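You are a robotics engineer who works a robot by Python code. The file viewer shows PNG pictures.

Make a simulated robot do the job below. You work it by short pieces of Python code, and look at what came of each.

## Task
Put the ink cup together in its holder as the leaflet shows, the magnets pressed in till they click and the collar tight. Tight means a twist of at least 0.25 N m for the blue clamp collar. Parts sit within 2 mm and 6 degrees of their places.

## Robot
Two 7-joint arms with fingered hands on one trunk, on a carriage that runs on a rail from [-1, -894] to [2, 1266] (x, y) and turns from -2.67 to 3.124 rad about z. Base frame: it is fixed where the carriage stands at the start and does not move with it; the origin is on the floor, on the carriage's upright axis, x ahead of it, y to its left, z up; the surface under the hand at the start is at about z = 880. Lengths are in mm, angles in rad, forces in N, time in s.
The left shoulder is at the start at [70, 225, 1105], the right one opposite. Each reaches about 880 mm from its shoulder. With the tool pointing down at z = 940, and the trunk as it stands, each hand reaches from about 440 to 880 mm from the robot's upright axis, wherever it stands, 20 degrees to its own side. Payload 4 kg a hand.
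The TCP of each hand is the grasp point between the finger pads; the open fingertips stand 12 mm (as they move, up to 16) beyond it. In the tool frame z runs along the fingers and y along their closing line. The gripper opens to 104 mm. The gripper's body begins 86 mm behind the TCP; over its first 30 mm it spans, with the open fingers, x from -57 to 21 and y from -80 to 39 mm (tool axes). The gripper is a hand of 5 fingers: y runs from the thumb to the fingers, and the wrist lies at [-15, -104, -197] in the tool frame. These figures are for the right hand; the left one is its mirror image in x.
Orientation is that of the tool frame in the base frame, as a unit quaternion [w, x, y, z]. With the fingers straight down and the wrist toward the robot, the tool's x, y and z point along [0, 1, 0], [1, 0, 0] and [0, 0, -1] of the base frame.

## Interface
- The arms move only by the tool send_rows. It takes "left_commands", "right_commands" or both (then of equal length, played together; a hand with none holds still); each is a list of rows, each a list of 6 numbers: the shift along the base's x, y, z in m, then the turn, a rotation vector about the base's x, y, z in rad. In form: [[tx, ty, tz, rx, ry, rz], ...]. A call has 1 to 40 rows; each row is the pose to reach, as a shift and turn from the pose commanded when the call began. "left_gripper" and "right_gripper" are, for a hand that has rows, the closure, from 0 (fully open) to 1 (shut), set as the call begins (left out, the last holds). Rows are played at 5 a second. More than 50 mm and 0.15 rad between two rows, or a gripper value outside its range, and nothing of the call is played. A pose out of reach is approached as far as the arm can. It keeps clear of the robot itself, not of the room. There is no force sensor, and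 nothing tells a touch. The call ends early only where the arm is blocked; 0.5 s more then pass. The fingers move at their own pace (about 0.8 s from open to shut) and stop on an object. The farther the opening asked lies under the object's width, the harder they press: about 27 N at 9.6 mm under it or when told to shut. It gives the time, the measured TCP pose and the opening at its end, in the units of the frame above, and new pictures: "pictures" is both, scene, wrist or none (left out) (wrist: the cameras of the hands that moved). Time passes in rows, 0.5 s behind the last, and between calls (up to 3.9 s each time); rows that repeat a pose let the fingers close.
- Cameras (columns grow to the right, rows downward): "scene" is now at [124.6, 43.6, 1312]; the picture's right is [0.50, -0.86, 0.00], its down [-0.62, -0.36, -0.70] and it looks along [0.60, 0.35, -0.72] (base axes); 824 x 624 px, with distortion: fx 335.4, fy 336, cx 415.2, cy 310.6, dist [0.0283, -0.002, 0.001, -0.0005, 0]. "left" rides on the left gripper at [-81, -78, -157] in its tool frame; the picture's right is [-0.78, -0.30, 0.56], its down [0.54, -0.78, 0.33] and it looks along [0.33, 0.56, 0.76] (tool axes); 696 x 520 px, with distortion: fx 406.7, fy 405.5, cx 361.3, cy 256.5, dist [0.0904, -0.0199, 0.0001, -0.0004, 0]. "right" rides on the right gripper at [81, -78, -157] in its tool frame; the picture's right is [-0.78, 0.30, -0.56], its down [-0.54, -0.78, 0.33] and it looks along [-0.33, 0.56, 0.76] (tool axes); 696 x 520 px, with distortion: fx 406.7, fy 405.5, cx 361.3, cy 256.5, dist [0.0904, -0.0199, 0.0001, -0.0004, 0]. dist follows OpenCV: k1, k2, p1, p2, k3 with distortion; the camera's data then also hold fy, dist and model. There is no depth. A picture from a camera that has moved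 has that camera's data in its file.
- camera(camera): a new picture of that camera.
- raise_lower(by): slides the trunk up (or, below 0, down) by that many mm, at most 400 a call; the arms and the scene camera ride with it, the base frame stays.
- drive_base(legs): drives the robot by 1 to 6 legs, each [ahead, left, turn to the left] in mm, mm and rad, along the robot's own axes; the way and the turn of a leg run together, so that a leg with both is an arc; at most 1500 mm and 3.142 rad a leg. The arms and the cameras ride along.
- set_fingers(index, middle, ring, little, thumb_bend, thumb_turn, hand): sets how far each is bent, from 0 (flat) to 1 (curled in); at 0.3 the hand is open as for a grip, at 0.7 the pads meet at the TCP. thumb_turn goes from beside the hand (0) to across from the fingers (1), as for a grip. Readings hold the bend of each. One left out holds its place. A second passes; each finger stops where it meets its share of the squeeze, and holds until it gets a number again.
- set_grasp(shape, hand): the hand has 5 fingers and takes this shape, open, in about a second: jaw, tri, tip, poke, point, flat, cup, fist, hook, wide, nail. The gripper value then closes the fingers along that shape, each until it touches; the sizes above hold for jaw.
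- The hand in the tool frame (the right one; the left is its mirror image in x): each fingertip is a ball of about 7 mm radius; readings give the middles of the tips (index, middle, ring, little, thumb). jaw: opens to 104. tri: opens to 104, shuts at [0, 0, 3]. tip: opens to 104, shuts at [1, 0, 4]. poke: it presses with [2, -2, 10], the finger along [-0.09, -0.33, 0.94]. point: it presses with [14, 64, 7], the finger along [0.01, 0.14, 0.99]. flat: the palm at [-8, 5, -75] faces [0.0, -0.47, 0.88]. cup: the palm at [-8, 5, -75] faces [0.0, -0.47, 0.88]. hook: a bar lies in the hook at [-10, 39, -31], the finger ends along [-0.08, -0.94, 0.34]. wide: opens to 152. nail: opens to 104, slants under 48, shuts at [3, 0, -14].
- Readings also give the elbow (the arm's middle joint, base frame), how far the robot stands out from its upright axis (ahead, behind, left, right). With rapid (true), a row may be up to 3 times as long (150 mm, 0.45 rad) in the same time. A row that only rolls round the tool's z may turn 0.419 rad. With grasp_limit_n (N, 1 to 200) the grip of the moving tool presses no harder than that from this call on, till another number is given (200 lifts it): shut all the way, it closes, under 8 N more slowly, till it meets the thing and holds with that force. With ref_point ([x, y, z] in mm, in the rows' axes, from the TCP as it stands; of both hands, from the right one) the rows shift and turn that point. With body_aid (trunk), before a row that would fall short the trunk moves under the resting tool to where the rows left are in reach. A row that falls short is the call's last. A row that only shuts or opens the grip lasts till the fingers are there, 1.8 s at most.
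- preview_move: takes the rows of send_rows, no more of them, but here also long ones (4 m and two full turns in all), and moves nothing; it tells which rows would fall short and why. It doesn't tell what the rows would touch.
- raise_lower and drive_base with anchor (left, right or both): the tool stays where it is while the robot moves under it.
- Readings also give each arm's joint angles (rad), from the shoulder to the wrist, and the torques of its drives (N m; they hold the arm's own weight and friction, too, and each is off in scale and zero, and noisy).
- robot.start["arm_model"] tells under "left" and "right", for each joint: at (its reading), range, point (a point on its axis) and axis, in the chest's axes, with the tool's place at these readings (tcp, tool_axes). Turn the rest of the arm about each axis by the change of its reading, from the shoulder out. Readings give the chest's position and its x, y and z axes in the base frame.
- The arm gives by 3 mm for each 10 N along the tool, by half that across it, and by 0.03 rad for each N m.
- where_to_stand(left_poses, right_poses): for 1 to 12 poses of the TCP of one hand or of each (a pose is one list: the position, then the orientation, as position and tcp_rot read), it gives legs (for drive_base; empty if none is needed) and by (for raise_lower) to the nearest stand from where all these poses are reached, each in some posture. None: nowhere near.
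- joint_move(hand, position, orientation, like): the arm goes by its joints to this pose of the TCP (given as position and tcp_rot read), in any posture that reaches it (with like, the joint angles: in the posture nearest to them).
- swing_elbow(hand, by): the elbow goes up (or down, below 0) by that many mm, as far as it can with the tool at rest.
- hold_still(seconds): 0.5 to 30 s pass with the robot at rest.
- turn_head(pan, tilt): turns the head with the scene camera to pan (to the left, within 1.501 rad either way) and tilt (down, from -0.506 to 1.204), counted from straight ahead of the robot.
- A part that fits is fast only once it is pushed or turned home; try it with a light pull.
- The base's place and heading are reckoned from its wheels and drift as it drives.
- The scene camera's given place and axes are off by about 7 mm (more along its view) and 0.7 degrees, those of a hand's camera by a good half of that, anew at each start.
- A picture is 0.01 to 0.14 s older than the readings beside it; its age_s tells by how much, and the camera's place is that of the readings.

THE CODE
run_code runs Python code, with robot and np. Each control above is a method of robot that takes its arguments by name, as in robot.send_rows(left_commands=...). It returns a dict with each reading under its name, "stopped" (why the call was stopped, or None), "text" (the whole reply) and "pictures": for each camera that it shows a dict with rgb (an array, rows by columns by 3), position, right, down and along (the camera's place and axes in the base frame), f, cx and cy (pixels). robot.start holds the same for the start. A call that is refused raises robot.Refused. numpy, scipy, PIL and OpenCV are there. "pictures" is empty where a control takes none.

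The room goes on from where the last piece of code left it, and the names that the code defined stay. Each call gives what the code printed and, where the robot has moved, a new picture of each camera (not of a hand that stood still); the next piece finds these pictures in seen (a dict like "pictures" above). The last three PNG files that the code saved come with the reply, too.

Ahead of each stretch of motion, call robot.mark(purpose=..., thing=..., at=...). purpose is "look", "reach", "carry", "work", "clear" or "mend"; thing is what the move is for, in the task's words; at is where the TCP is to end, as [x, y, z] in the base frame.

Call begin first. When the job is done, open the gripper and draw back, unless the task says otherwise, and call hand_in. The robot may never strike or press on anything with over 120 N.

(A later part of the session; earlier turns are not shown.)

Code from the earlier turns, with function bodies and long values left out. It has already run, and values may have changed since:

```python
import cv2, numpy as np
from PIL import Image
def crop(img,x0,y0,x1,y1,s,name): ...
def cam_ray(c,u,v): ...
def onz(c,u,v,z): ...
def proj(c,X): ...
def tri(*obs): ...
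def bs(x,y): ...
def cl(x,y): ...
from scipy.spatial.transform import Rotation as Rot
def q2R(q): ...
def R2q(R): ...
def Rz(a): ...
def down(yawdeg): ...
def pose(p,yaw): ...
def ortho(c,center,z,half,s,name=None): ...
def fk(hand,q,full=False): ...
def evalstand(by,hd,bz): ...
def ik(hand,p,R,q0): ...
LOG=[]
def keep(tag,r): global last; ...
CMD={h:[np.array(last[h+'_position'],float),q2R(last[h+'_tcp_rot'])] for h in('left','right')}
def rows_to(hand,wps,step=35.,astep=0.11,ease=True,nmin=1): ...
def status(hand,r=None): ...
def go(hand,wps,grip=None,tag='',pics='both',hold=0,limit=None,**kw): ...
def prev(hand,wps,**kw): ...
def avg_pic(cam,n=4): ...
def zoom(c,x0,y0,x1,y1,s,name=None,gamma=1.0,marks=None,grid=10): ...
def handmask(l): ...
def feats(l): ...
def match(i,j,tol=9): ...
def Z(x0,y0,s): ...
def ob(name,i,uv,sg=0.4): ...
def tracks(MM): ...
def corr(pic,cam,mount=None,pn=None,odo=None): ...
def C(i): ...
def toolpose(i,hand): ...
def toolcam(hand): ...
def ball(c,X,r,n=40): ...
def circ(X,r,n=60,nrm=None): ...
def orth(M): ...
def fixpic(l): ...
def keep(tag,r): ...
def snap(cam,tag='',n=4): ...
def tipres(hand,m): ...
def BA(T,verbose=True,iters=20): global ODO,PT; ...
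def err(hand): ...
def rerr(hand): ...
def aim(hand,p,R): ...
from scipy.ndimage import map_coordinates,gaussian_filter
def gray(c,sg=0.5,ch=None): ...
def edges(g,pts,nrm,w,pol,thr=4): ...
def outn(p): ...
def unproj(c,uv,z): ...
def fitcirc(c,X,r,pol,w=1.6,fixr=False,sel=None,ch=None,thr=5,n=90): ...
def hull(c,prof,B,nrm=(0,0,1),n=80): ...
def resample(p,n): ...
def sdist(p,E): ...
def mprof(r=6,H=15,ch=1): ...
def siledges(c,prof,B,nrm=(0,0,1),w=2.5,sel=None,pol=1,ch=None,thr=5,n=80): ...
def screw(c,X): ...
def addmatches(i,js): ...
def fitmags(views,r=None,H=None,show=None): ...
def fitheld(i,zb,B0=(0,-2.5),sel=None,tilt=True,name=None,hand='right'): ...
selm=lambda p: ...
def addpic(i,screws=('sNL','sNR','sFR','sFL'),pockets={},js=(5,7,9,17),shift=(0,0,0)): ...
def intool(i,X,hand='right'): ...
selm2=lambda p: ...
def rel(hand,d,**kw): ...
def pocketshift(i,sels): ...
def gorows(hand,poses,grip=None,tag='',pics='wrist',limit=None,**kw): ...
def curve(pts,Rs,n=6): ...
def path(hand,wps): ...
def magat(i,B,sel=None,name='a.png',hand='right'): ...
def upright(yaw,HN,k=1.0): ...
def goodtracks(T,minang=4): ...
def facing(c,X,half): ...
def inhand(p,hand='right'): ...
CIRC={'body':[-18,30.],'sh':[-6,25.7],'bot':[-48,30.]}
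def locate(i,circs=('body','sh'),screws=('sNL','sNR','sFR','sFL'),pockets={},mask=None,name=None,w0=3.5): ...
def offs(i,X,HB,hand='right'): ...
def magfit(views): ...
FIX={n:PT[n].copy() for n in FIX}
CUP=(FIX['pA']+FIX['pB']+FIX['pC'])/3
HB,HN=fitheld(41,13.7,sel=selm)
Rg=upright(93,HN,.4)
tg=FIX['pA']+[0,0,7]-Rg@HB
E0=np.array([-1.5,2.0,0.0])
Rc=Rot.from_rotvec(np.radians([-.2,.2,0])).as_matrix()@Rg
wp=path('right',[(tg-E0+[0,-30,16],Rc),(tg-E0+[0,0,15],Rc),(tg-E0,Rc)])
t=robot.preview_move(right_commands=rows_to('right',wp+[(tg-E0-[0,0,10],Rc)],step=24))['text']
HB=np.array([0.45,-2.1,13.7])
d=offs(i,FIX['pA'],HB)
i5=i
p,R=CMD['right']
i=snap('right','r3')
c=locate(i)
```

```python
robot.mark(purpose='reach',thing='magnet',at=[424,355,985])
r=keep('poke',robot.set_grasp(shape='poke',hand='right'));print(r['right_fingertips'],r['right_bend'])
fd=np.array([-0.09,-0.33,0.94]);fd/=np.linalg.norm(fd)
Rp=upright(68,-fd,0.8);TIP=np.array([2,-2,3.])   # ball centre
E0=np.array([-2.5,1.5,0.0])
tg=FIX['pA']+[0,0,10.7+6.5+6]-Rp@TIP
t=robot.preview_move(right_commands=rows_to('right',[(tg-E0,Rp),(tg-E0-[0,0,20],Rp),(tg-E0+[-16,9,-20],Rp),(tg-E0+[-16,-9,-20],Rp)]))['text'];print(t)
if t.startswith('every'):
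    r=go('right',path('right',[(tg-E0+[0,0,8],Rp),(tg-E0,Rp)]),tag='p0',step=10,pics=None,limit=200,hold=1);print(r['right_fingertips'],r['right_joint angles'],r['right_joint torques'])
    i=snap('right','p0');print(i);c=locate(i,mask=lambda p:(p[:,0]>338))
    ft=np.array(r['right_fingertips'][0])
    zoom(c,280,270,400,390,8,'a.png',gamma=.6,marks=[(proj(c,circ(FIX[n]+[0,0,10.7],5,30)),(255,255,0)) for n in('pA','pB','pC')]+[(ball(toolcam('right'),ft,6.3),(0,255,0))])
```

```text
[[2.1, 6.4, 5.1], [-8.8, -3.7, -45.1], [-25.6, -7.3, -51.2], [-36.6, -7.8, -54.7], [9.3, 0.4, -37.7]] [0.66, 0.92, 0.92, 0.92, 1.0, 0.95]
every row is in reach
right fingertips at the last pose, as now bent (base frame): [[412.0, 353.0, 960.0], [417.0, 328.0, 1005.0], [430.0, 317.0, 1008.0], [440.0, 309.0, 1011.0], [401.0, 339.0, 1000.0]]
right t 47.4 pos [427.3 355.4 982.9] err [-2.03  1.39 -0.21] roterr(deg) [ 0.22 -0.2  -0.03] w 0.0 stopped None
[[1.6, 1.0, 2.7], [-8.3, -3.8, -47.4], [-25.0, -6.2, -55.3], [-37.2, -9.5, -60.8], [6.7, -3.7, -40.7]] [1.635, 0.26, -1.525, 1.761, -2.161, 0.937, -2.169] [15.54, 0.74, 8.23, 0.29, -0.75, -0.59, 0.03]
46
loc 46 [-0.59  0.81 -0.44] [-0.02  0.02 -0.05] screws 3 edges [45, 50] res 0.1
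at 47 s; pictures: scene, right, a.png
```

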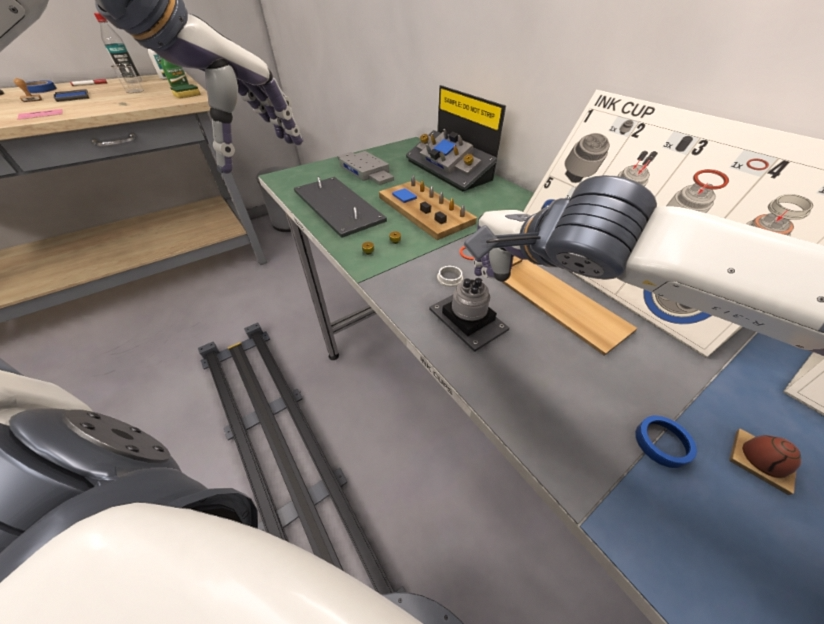

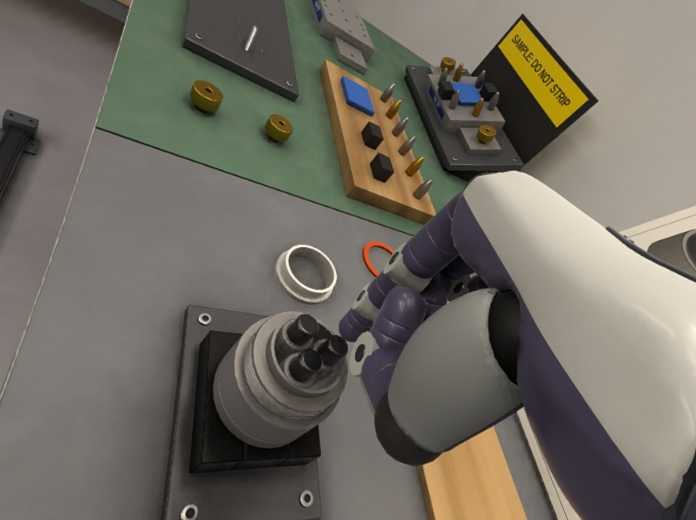

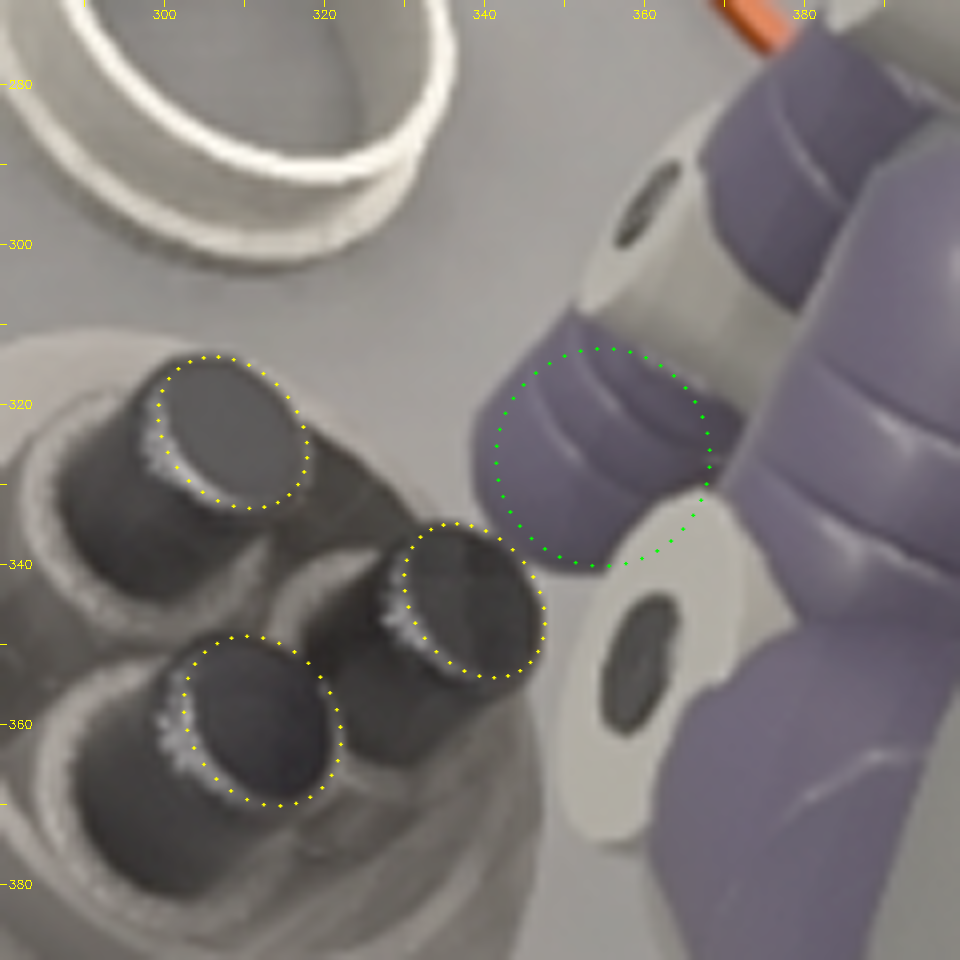

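```python
TIP=unproj(toolcam('right'),(351.8,327.8),3.2)[0];print(TIP)
robot.mark(purpose='work',thing='magnet',at=[426,355,968])
d=offs(46,FIX['pA']+[0,0,10.7+6.4],TIP);print(d);p,R=CMD['right']
r=gorows('right',[(p+d*[.8,.8,.5],R),(p+d,R),(p+d-[0,0,2.5],R),(p+d-[0,0,5],R),(p+d-[0,0,7],R)],tag='p1',pics=None);print(r['right_fingertips'][0],r['right_joint torques'])
i=snap('right','p1');print(i);c=locate(i,mask=lambda p:(p[:,0]>338));print(offs(i,FIX['pA']+[0,0,10.7+6.4],TIP))
zoom(c,295,285,385,375,11,'a.png',gamma=.55,marks=[(proj(c,circ(FIX[n]+[0,0,10.7],5,30)),(255,255,0)) for n in('pA','pB','pC')]+[(ball(toolcam('right'),TIP,6.3),(0,255,0))])
```

```text
[ 2.67 -0.13  3.2 ]
[ 0.04 -2.67 -5.81]
right t 48.9 pos [426.  351.2 973.9] err [-3.37 -0.14  3.61] roterr(deg) [ 0.36 -0.12  0.1 ] w 0.0 stopped None
[2.8, 1.8, 3.3] [12.92, -0.01, 5.31, 0.38, -0.13, 0.01, -0.02]
47
loc 47 [-0.25  1.63 -0.62] [ 0.01 -0.14 -0.09] screws 3 edges [44, 47] res 0.1
[0.99 0.7  3.37]
at 49 s; pictures: scene, right, a.png
```

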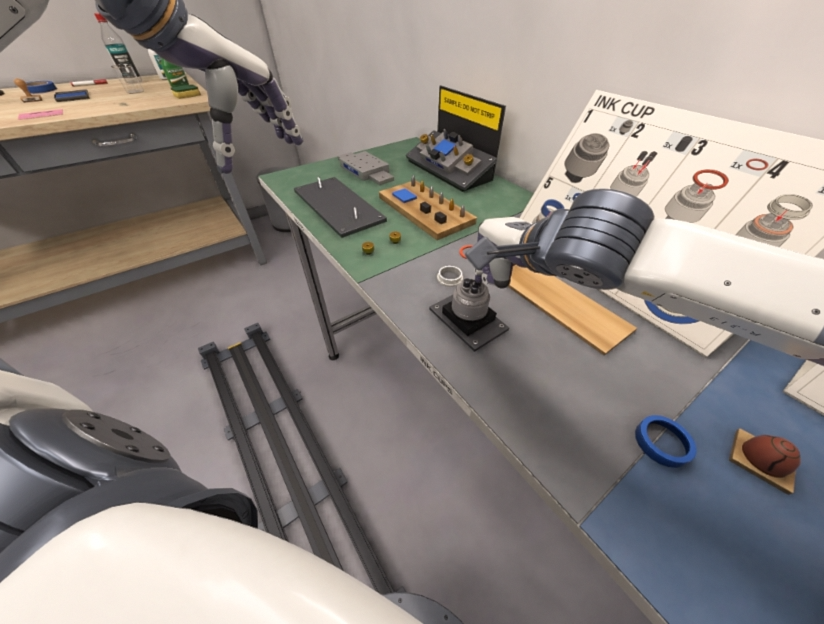

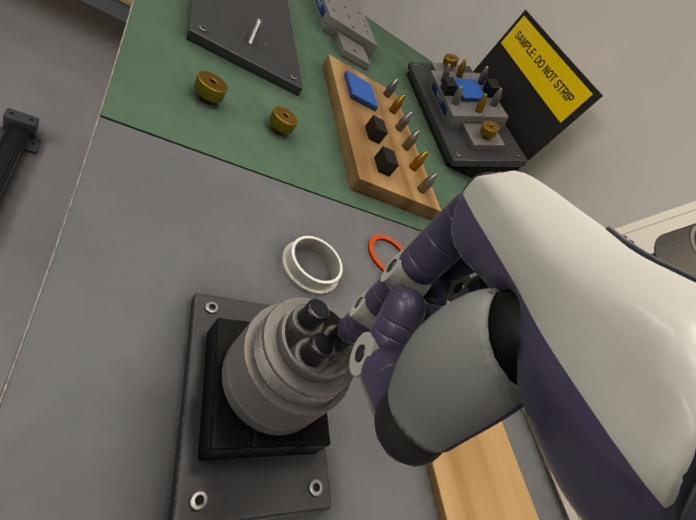

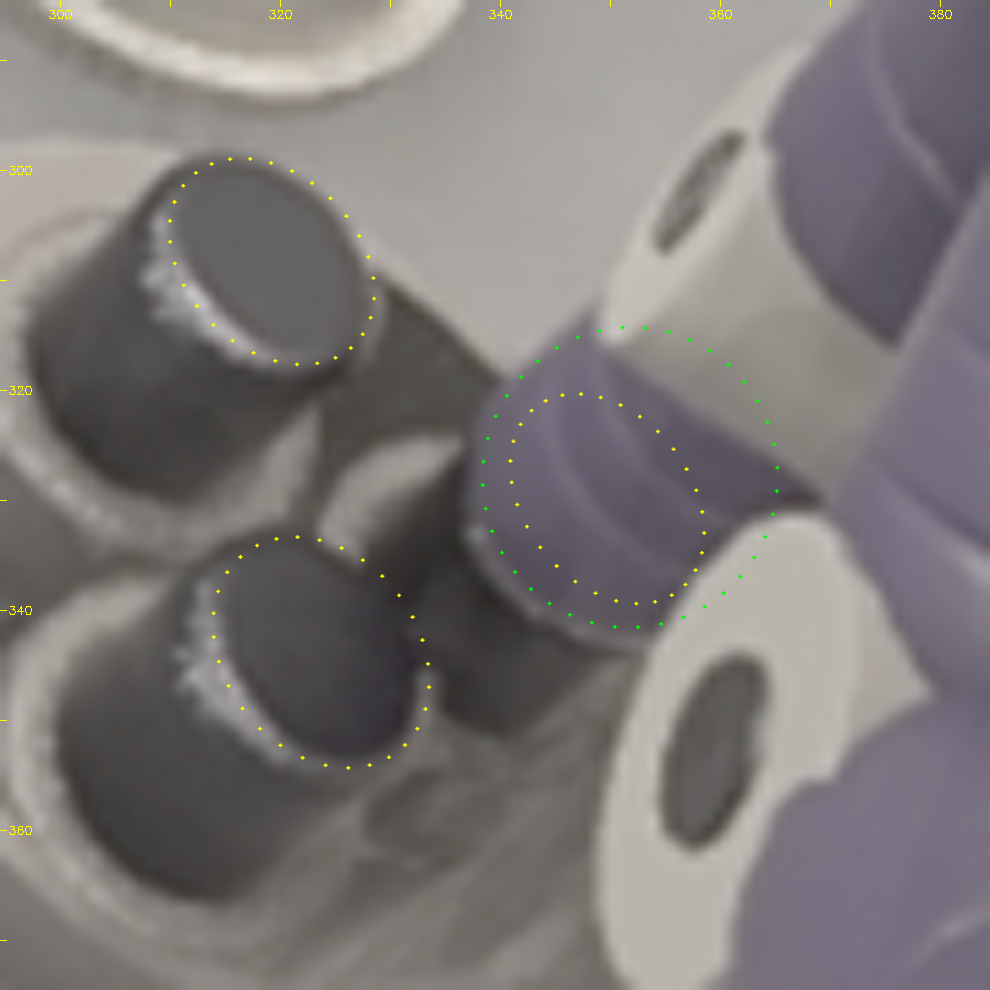

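```python
p,R=CMD['right']
r=gorows('right',[(p+[0.5,0.3,-2.5],R),(p+[0.8,0.5,-5],R)],tag='p2',pics=None);print(r['right_fingertips'][0],r['right_joint torques'])
i=snap('right','p2');print(i);c=locate(i,mask=lambda p:(p[:,0]>338));print(offs(i,FIX['pA']+[0,0,10.7+6.4],TIP))
zoom(c,295,285,385,375,11,'a.png',gamma=.55,marks=[(proj(c,circ(FIX[n]+[0,0,h],5,30)),(255,255,0)) for n,h in(('pA',8.5),('pB',10.7),('pC',10.7))])
```

```text
right t 49.7 pos [427.1 353.1 972.2] err [-3.07  1.26  6.91] roterr(deg) [ 0.68 -0.28 -0.06] w 0.0 stopped None
[3.8, 0.0, 1.3] [9.88, -0.48, 1.62, 0.91, 0.6, 0.55, -0.06]
48
loc 48 [-0.44  1.21  0.1 ] [-0.18  0.01 -0.02] screws 4 edges [43, 46] res 0.12
[ 0.08 -0.81  4.35]
at 50 s; pictures: scene, a.png
```

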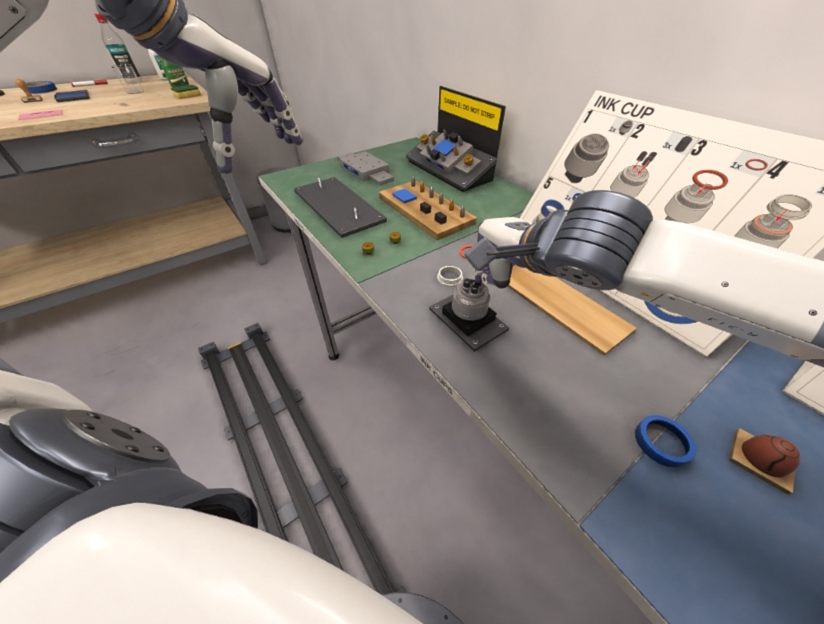

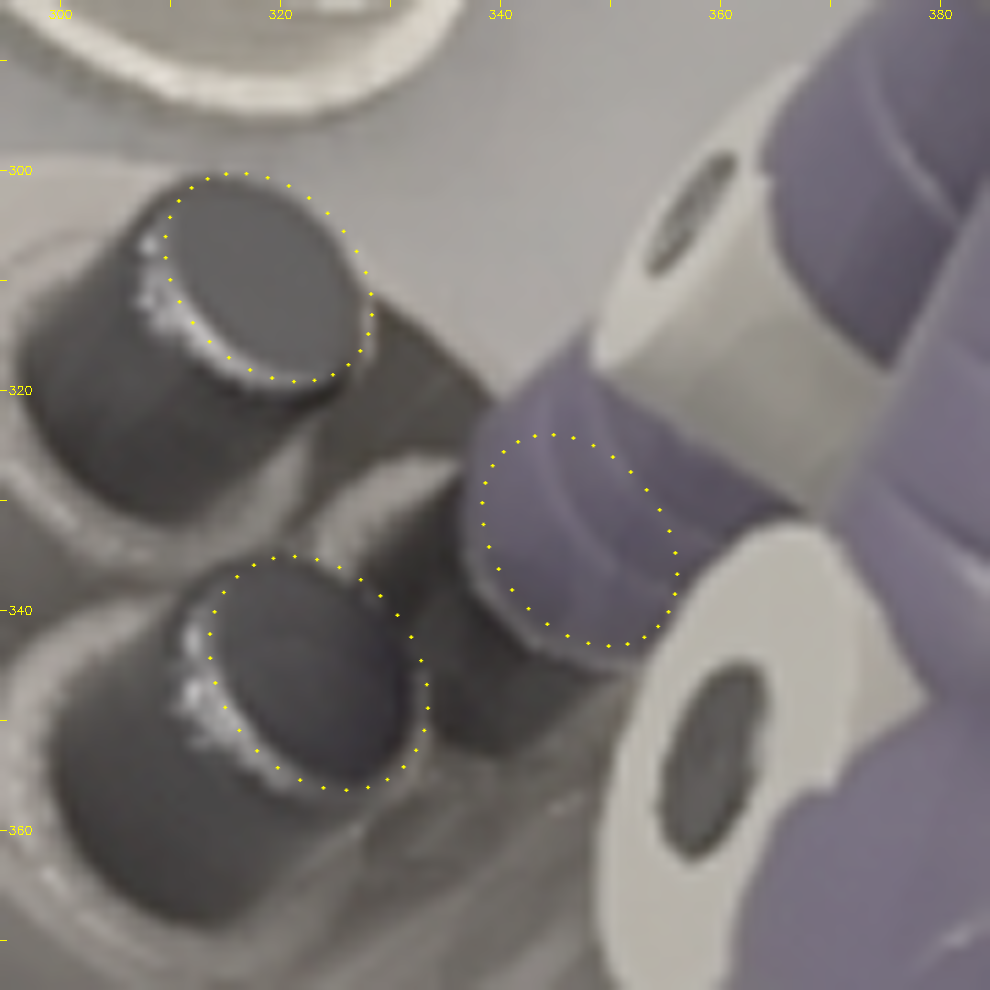

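```python
E0=np.array([-2.3,1.5,0.0]);PZ=np.array([-0.3,1.0,-0.4])  # picture minus reading, at this posture
def over(n,h): return FIX[n]+[0,0,10.7+6.4+h]-Rp@TIP-PZ-E0
robot.mark(purpose='reach',thing='magnet',at=[float(x) for x in over('pB',5)+E0])
p,R=CMD['right'];a=over('pA',6);b=over('pB',5)
r=gorows('right',[(np.r_[p[:2],p[2]+7],R),(np.r_[p[:2],a[2]-3],R),(a*.7+b*.3+[0,0,1],R),(a*.25+b*.75+[0,0,1],R),(b,R)],tag='p3',pics=None);print(r['right_fingertips'][0])
i=snap('right','p3');print(i);c=locate(i,mask=lambda p:(p[:,0]>338));print(offs(i,FIX['pB']+[0,0,10.7+6.4],TIP))
zoom(c,300,295,390,395,10,'a.png',gamma=.55,marks=[(proj(c,circ(FIX[n]+[0,0,h],5,30)),(255,255,0)) for n,h in(('pA',8.5),('pB',10.7),('pC',10.7))]+[(ball(toolcam('right'),TIP,6.3),(0,255,0))])
```

```text
right t 51.1 pos [410.1 363.4 981.1] err [-3.64  3.28 -0.94] roterr(deg) [-0.   -0.14 -0.14] w 0.0 stopped None
[3.0, -0.6, 3.0]
49
loc 49 [ 0.9  -0.72  0.5 ] [ 0.04  0.01 -0.02] screws 1 edges [34, 34] res 0.12
[ 0.13 -0.08 -4.95]
at 51 s; pictures: scene, right, a.png
```

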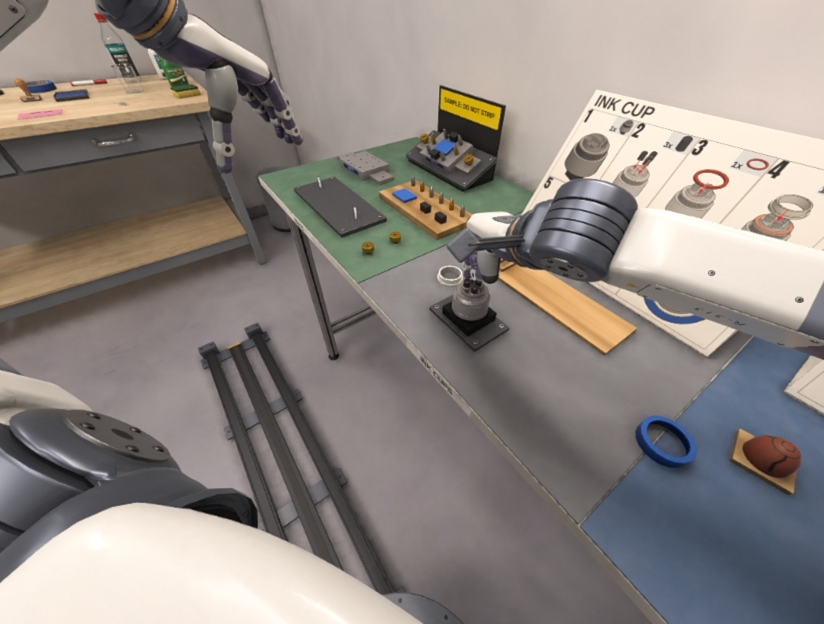

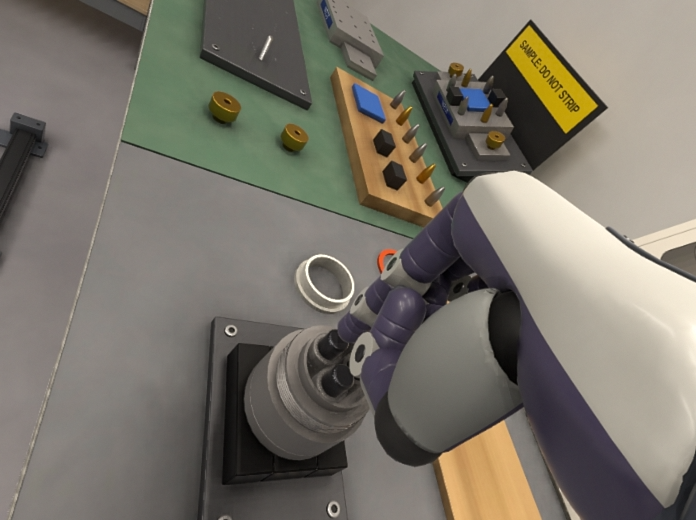

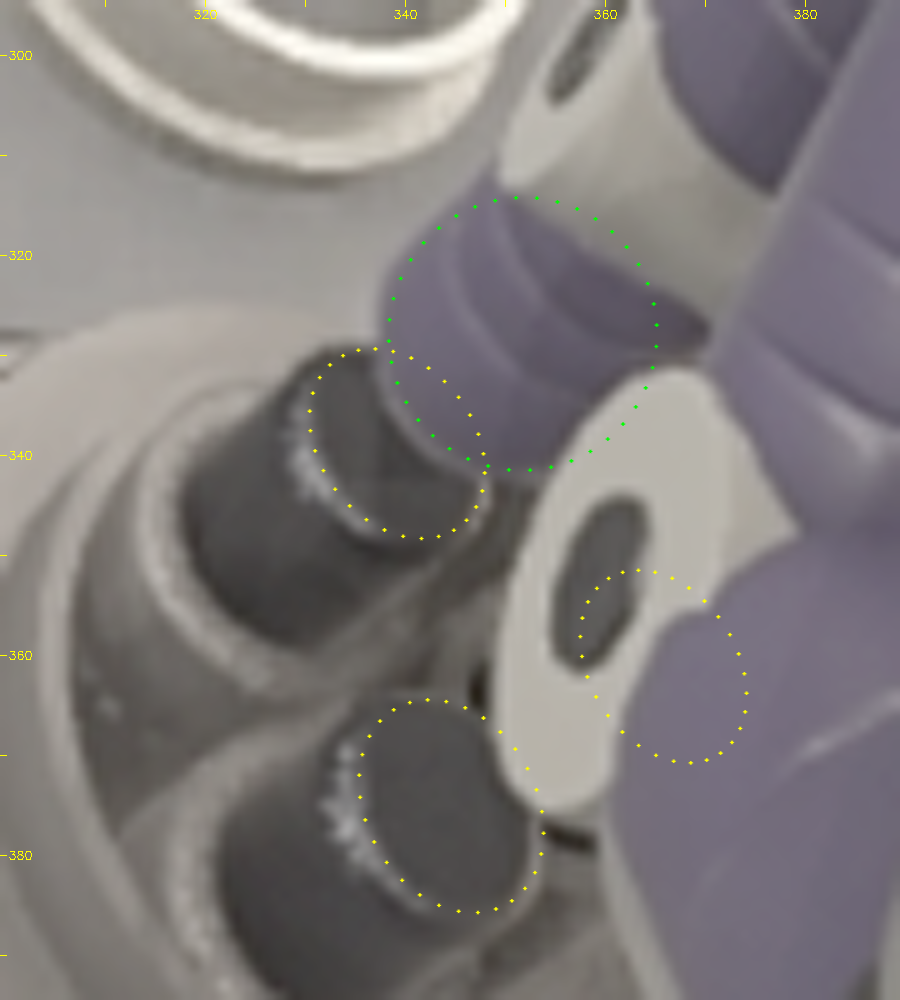

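```python
def press(n,i,tag):
    robot.mark(purpose='work',thing='magnet',at=[float(x) for x in over(n,-4)+E0])
    d=offs(i,FIX[n]+[0,0,10.7+6.4],TIP);p,R=CMD['right']
    r=gorows('right',[(p+d*[.8,.8,.6],R),(p+d-[0,0,1],R),(p+d-[-.2,0,4],R),(p+d-[-.4,0,7],R),(p+d-[-.6,0,10],R),(p+d-[-.7,0,12.5],R)],tag=tag,pics=None);print(r['right_fingertips'][0],r['right_joint torques'])
    i=snap('right',tag);c=locate(i,mask=lambda p:(p[:,0]>338));print(i,offs(i,FIX[n]+[0,0,10.7+6.4],TIP));return c
c=press('pB',49,'p4')
zoom(c,305,295,395,395,10,'a.png',gamma=.55,marks=[(proj(c,circ(FIX[n]+[0,0,h],5,30)),(255,255,0)) for n,h in(('pB',8.5),('pC',10.7))])
robot.mark(purpose='reach',thing='magnet',at=[float(x) for x in over('pC',5)+E0])
p,R=CMD['right'];a=over('pB',6);b=over('pC',5)
r=gorows('right',[(np.r_[p[:2],p[2]+7],R),(np.r_[p[:2],a[2]-3],R),(a*.7+b*.3+[0,0,1],R),(a*.25+b*.75+[0,0,1],R),(b,R)],tag='p5',pics=None)
i=snap('right','p5');print(i);c=locate(i,mask=lambda p:(p[:,0]>338));print(offs(i,FIX['pC']+[0,0,10.7+6.4],TIP))
zoom(c,300,280,390,380,10,'b.png',gamma=.55,marks=[(proj(c,circ(FIX[n]+[0,0,h],5,30)),(255,255,0)) for n,h in(('pA',8.5),('pB',8.5),('pC',10.7))]+[(ball(toolcam('right'),TIP,6.3),(0,255,0))])
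```

```text
right t 52.4 pos [410.1 361.3 972.6] err [-4.47  1.26  8.01] roterr(deg) [ 0.78 -0.34  0.19] w 0.0 stopped None
[2.3, 1.0, 2.7] [9.61, 0.42, 0.55, 0.6, 0.56, 0.88, -0.17]
loc 50 [-0.36  0.67  1.67] [ 0.11 -0.19 -0.06] screws 2 edges [29, 24] res 0.11
50 [1.37 0.61 2.37]
right t 53.8 pos [412.2 342.9 981.1] err [-1.54  0.92 -0.96] roterr(deg) [ 0.11 -0.17 -0.03] w 0.0 stopped None
51
loc 51 [-0.92  0.54  0.47] [ 0.03 -0.03 -0.05] screws 3 edges [40, 37] res 0.1
[-0.15  1.03 -4.91]
at 54 s; pictures: scene, right, a.png, b.png
```

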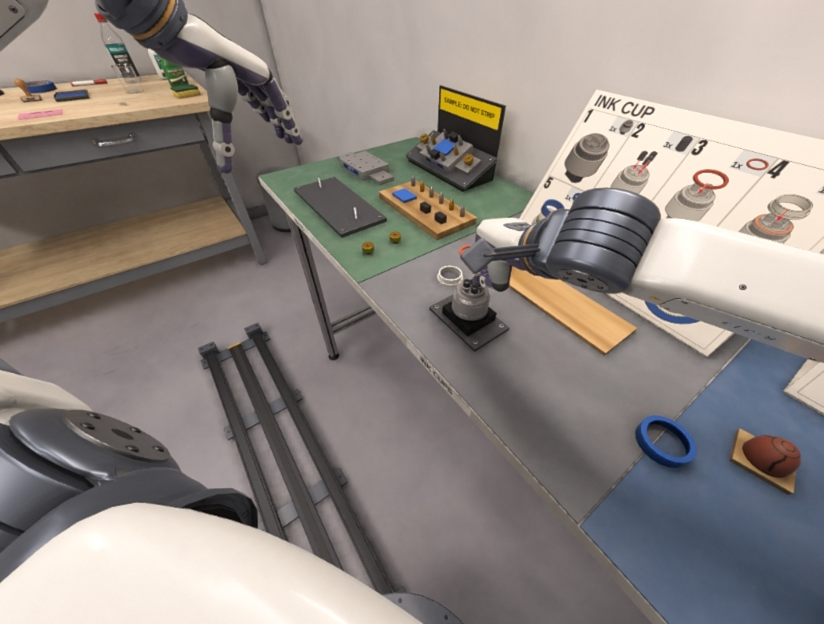

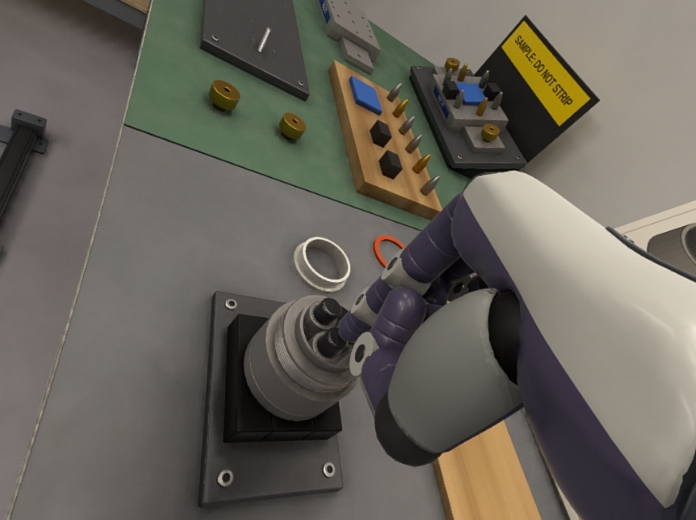

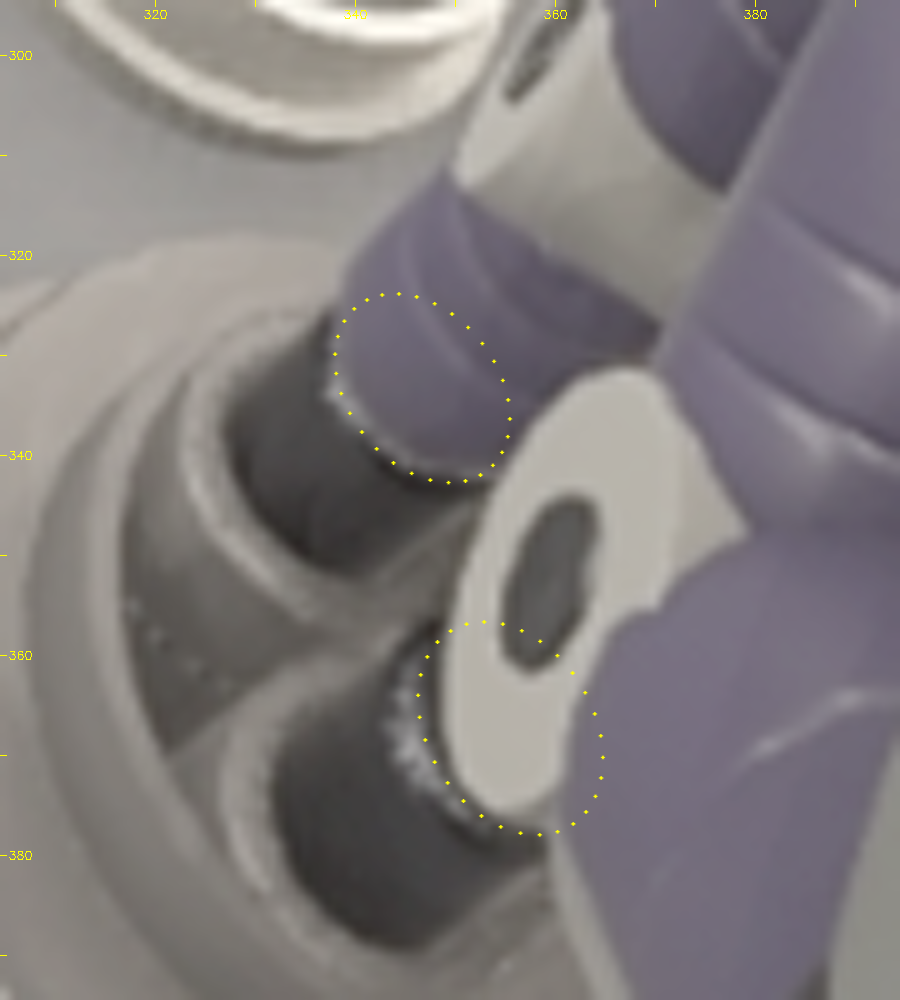

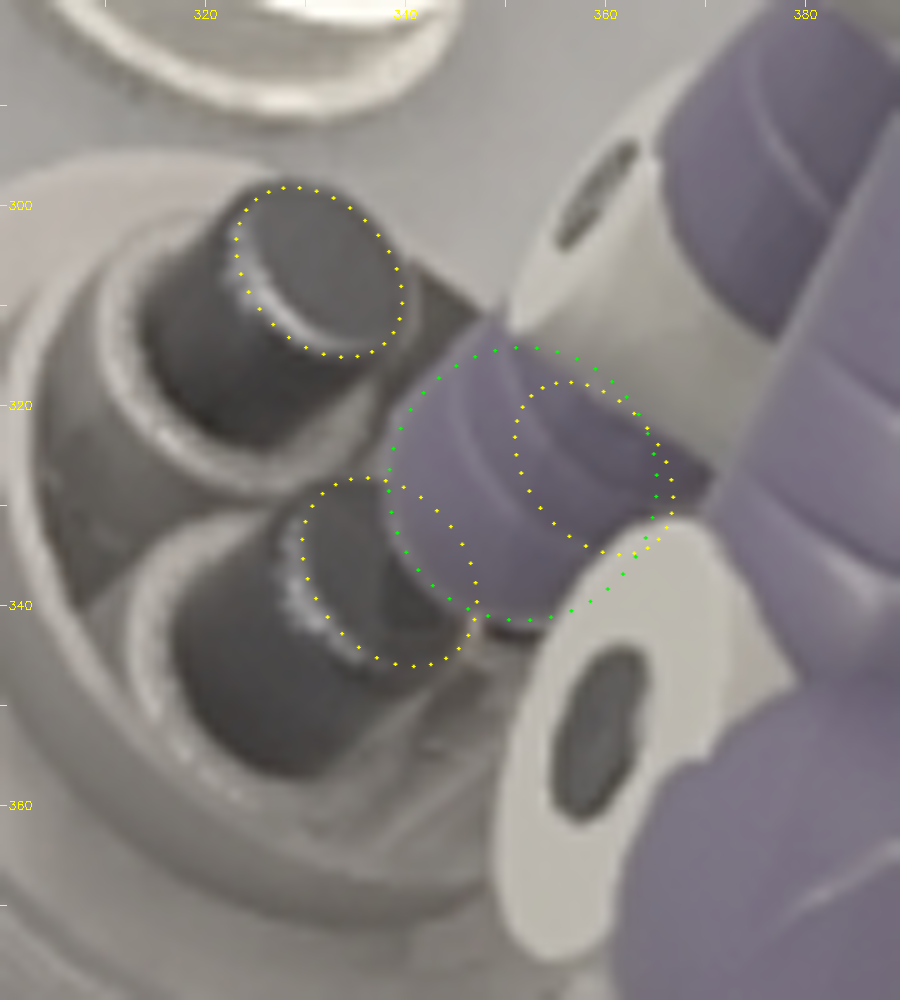

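```python
def strip(i,n,hs=(-10,14),s=20,angs=(-25,25),rad=5.0):
    """intensity along the near side of the circle of radius rad, as a function of the height it is put at"""
    c=C(i);g=gray(c,.3);X=FIX[n];a0=np.arctan2(c['position'][1]-X[1],c['position'][0]-X[0]);h=np.arange(hs[0],hs[1],.05);out=[]
    a=a0+np.radians(np.linspace(*angs,21))
    for z in h:
        p=proj(c,X+np.c_[rad*np.cos(a),rad*np.sin(a),0*a+z]);out.append(map_coordinates(g,[p[:,1],p[:,0]],order=3).mean())
    return h,np.array(out)
def steepest(h,v,lo,hi,sgn):
    d=np.gradient(gaussian_filter(v,3),h)*sgn;m=(h>lo)&(h<hi);return round(h[m][d[m].argmax()],2)
print('floor depth (far wall meets floor)')
for i,n in((9,'pB'),(9,'pC'),(17,'pB'),(17,'pA'),(17,'pC'),(20,'pB'),(22,'pB'),(26,'pB'),(7,'pB')):
    h,v=strip(i,n,angs=(160,200),rad=6.2);print(i,n,steepest(h,v,-9.8,-4,-1),end=' | ')
print('\ntop (highlight to top face; peak of highlight)')
for i,n in((26,'pC'),(37,'pB'),(45,'pA'),(45,'pB'),(45,'pC'),(46,'pA'),(46,'pB'),(46,'pC'),(47,'pA'),(47,'pB'),(48,'pA'),(48,'pB'),(48,'pC'),(49,'pB'),(49,'pC'),(50,'pB'),(50,'pC'),(51,'pB'),(51,'pC')):
    h,v=strip(i,n,hs=(4,14));print(i,n,steepest(h,v,6,13.5,-1),steepest(h,v,5,13,1))
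Image.fromarray(np.hstack([zoom(C(k),*b,14,gamma=.5) for k,b in((46,(310,325,355,370)),(47,(320,312,365,357)),(48,(320,314,365,359)))])).save('a.png')
```

```text
floor depth (far wall meets floor)
9 pB -7.7 | 9 pC -7.8 | 17 pB -7.9 | 17 pA -7.75 | 17 pC -7.85 | 20 pB -7.85 | 22 pB -7.85 | 26 pB -7.9 | 7 pB -7.5 | 
top (highlight to top face; peak of highlight)
26 pC 10.6 8.65
37 pB 10.6 8.4
45 pA 11.9 9.2
45 pB 12.45 9.65
45 pC 12.35 8.45
46 pA 10.95 9.6
46 pB 11.6 10.3
46 pC 11.45 9.65
47 pA 8.35 7.25
47 pB 11.4 10.25
48 pA 7.85 6.75
48 pB 11.15 10.05
48 pC 11.2 9.65
49 pB 10.75 9.55
49 pC 10.65 8.95
50 pB 9.6 8.35
50 pC 10.55 11.65
51 pB 10.05 8.85
51 pC 10.7 9.3
at 54 s; pictures: a.png
```

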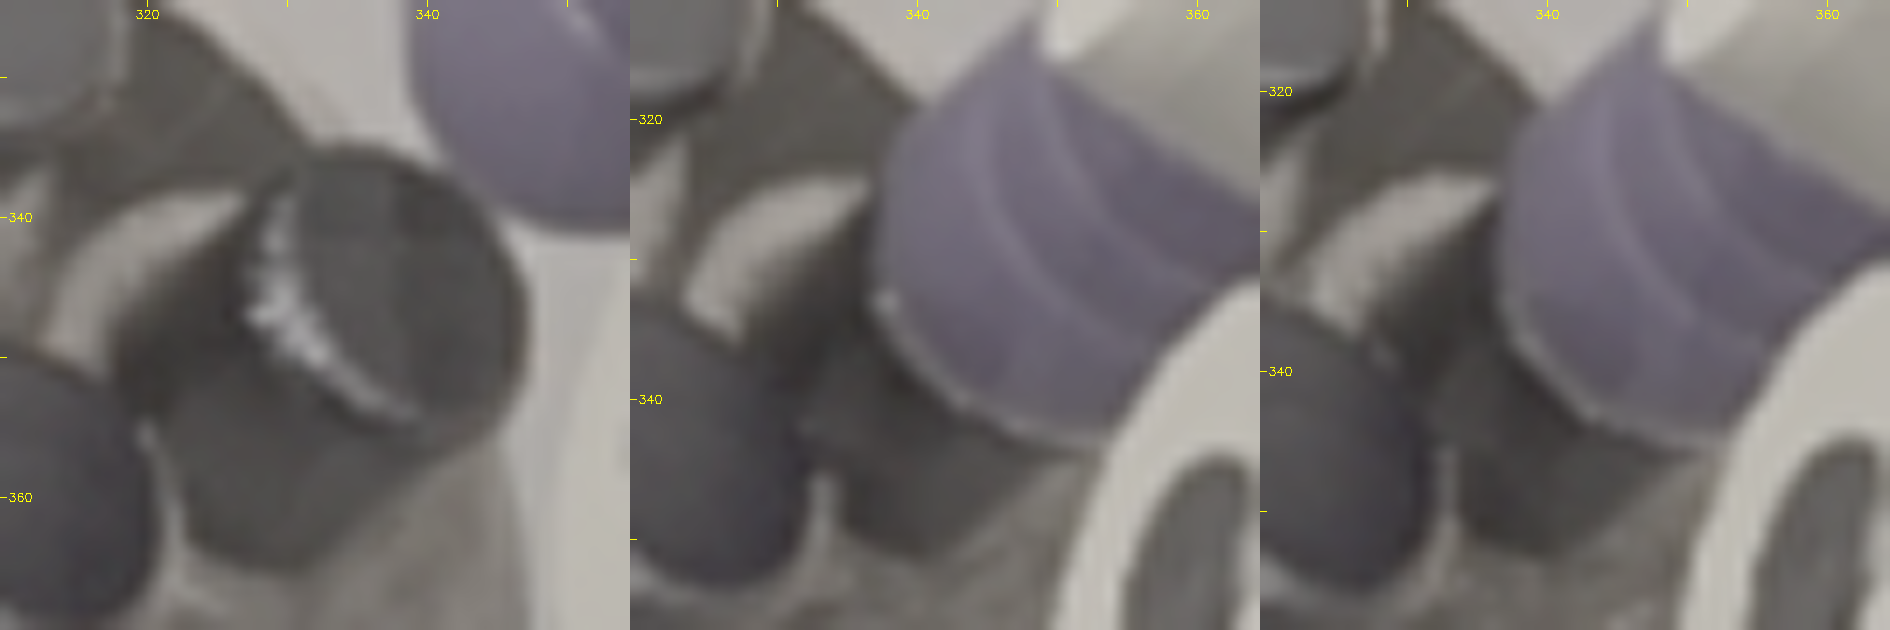

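```python
def force(hand,rd,rd0):
    q=np.array(rd[hand+'_joint angles']);p0,R0_=fk(hand,q);J=[]
    for k in range(7):
        q2=q.copy();q2[k]+=1e-4;p,R=fk(hand,q2);J.append(np.r_[(p-p0)/1e-1,Rot.from_matrix(R@R0_.T).as_rotvec()/1e-4])
    J=np.array(J);dt=np.array(rd[hand+'_joint torques'])-np.array(rd0[hand+'_joint torques']);w=np.array([1,1,1,1,3,3,3.])
    F=np.linalg.lstsq(J[:,:3]*w[:,None],dt*w,rcond=None)[0];return Rz(.4176)@F
for i in (47,48,50): print(i,force('right',LOG[i]['rd'],LOG[46]['rd']))
robot.mark(purpose='work',thing='magnet',at=[float(x) for x in over('pC',-4)+E0])
away=np.array([.45,.9,0])*0.8
d=offs(51,FIX['pC']+[0,0,10.7+6.4]+away,TIP);p,R=CMD['right'];pc0=p+d
r=gorows('right',[(p+d*[.8,.8,.6],R),(p+d-[0,0,1],R),(p+d-[-.3,0,4.5],R),(p+d-[-.6,0,8],R),(p+d-[-.9,0,11.5],R),(p+d-[-1.1,0,14],R)],tag='p6',pics=None)
def pstate(n,tag):
    i=snap('right',tag);c=locate(i,mask=lambda p:(p[:,0]>338));h,v=strip(i,n,hs=(4,14))
    print(i,'tip',last['right_fingertips'][0],'F',force('right',last,LOG[46]['rd']),'offs',offs(i,FIX[n]+[0,0,10.7+6.4],TIP),'top',steepest(h,v,6,13.5,-1),steepest(h,v,5,13,1))
    return zoom(c,315,305,375,365,12,gamma=.5,marks=[(proj(c,circ(FIX[n]+[0,0,8],5,30)),(255,255,0))])
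im1=pstate('pC','p6')
r=gorows('right',[(pc0-[-1.3,0,17],R),(pc0-[-1.5,0,20],R)],tag='p7',pics=None)
im2=pstate('pC','p7')
Image.fromarray(np.hstack([im1,im2])).save('a.png')
```

```text
47 [-0.52  0.29 -6.09]
48 [ -1.4    0.38 -13.01]
50 [ -0.03  -0.22 -14.49]
right t 55.2 pos [412.1 345.3 970.9] err [-2.95  1.57  7.75] roterr(deg) [ 0.79 -0.3  -0.06] w 0.0 stopped None
loc 52 [-0.67  0.35  1.01] [-0.02  0.03 -0.01] screws 2 edges [30, 36] res 0.11
52 tip [2.3, 1.0, 2.7] F [  0.21  -0.19 -14.5 ] offs [-0.31 -1.22  4.74] top 9.25 8.15
right t 55.8 pos [412.1 345.4 970.5] err [-3.35  1.67 13.35] roterr(deg) [ 1.   -0.47  0.03] w 0.0 stopped None
loc 53 [-0.66  0.37  1.16] [-0.01  0.06 -0.07] screws 2 edges [29, 33] res 0.11
53 tip [2.3, 1.0, 2.7] F [ -0.85   0.74 -23.4 ] offs [-0.33 -1.34  4.98] top 9.25 8.15
at 56 s; pictures: scene, right, a.png
```

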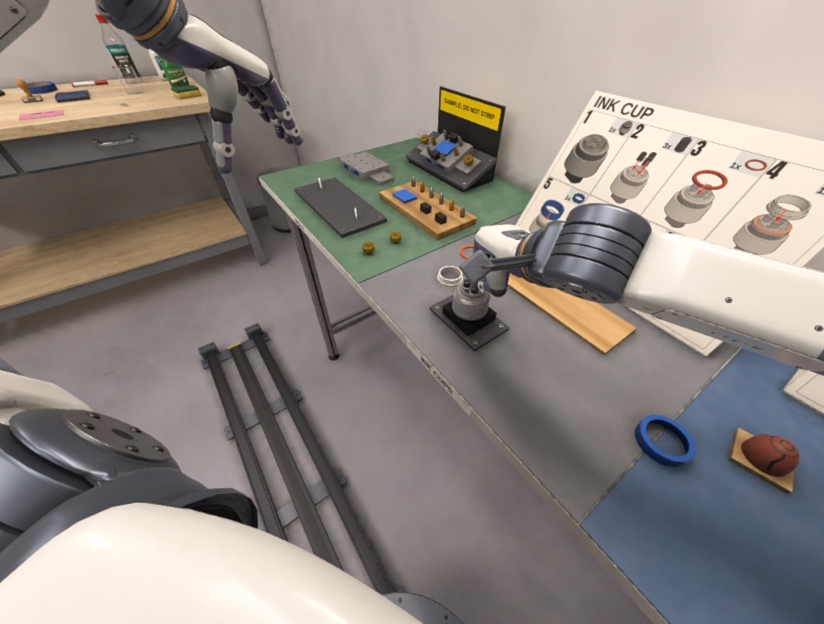

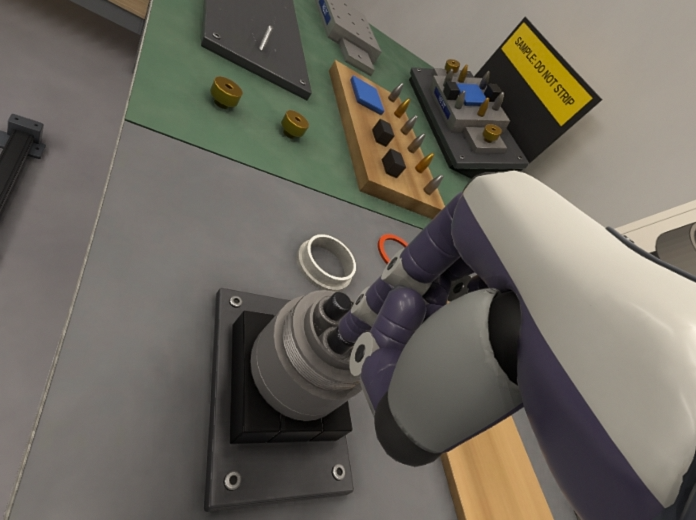

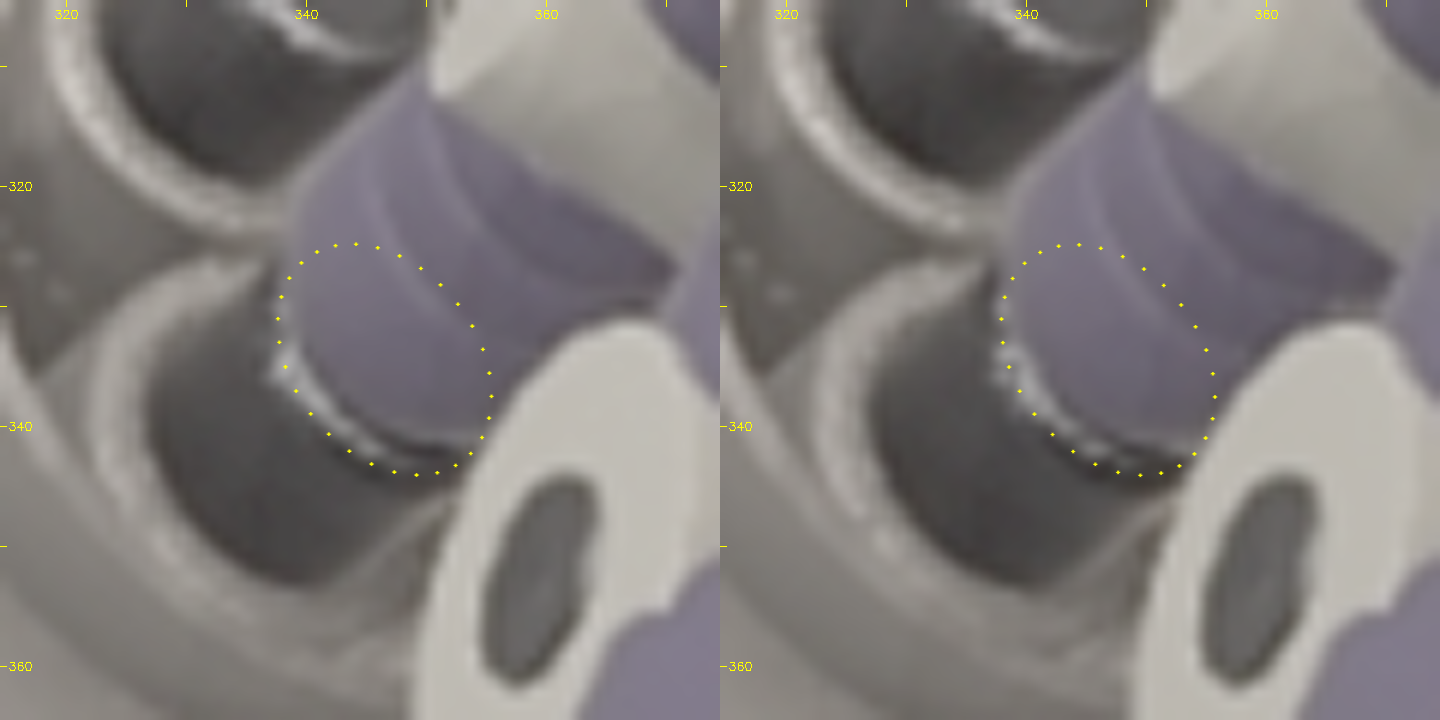

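```python
r=gorows('right',[(pc0-[-1.7,0,23.5],R),(pc0-[-1.9,0,27],R)],tag='p8',pics=None)
im3=pstate('pC','p8');print(r['right_joint torques'])
Image.fromarray(np.hstack([im2,im3])).save('a.png')
```

```text
right t 56.4 pos [411.9 344.8 970.4] err [-3.95  1.07 20.25] roterr(deg) [ 1.59 -0.47  0.02] w 0.0 stopped None
loc 54 [-0.42  1.28  1.19] [-0.1   0.06 -0.08] screws 2 edges [32, 37] res 0.11
54 tip [2.3, -0.4, 3.3] F [ -1.69  -0.26 -33.79] offs [-0.37 -1.68  5.04] top 9.35 8.2
[1.53, -0.53, -9.32, 1.03, 2.79, 2.45, -0.49]
at 56 s; pictures: scene, a.png
```

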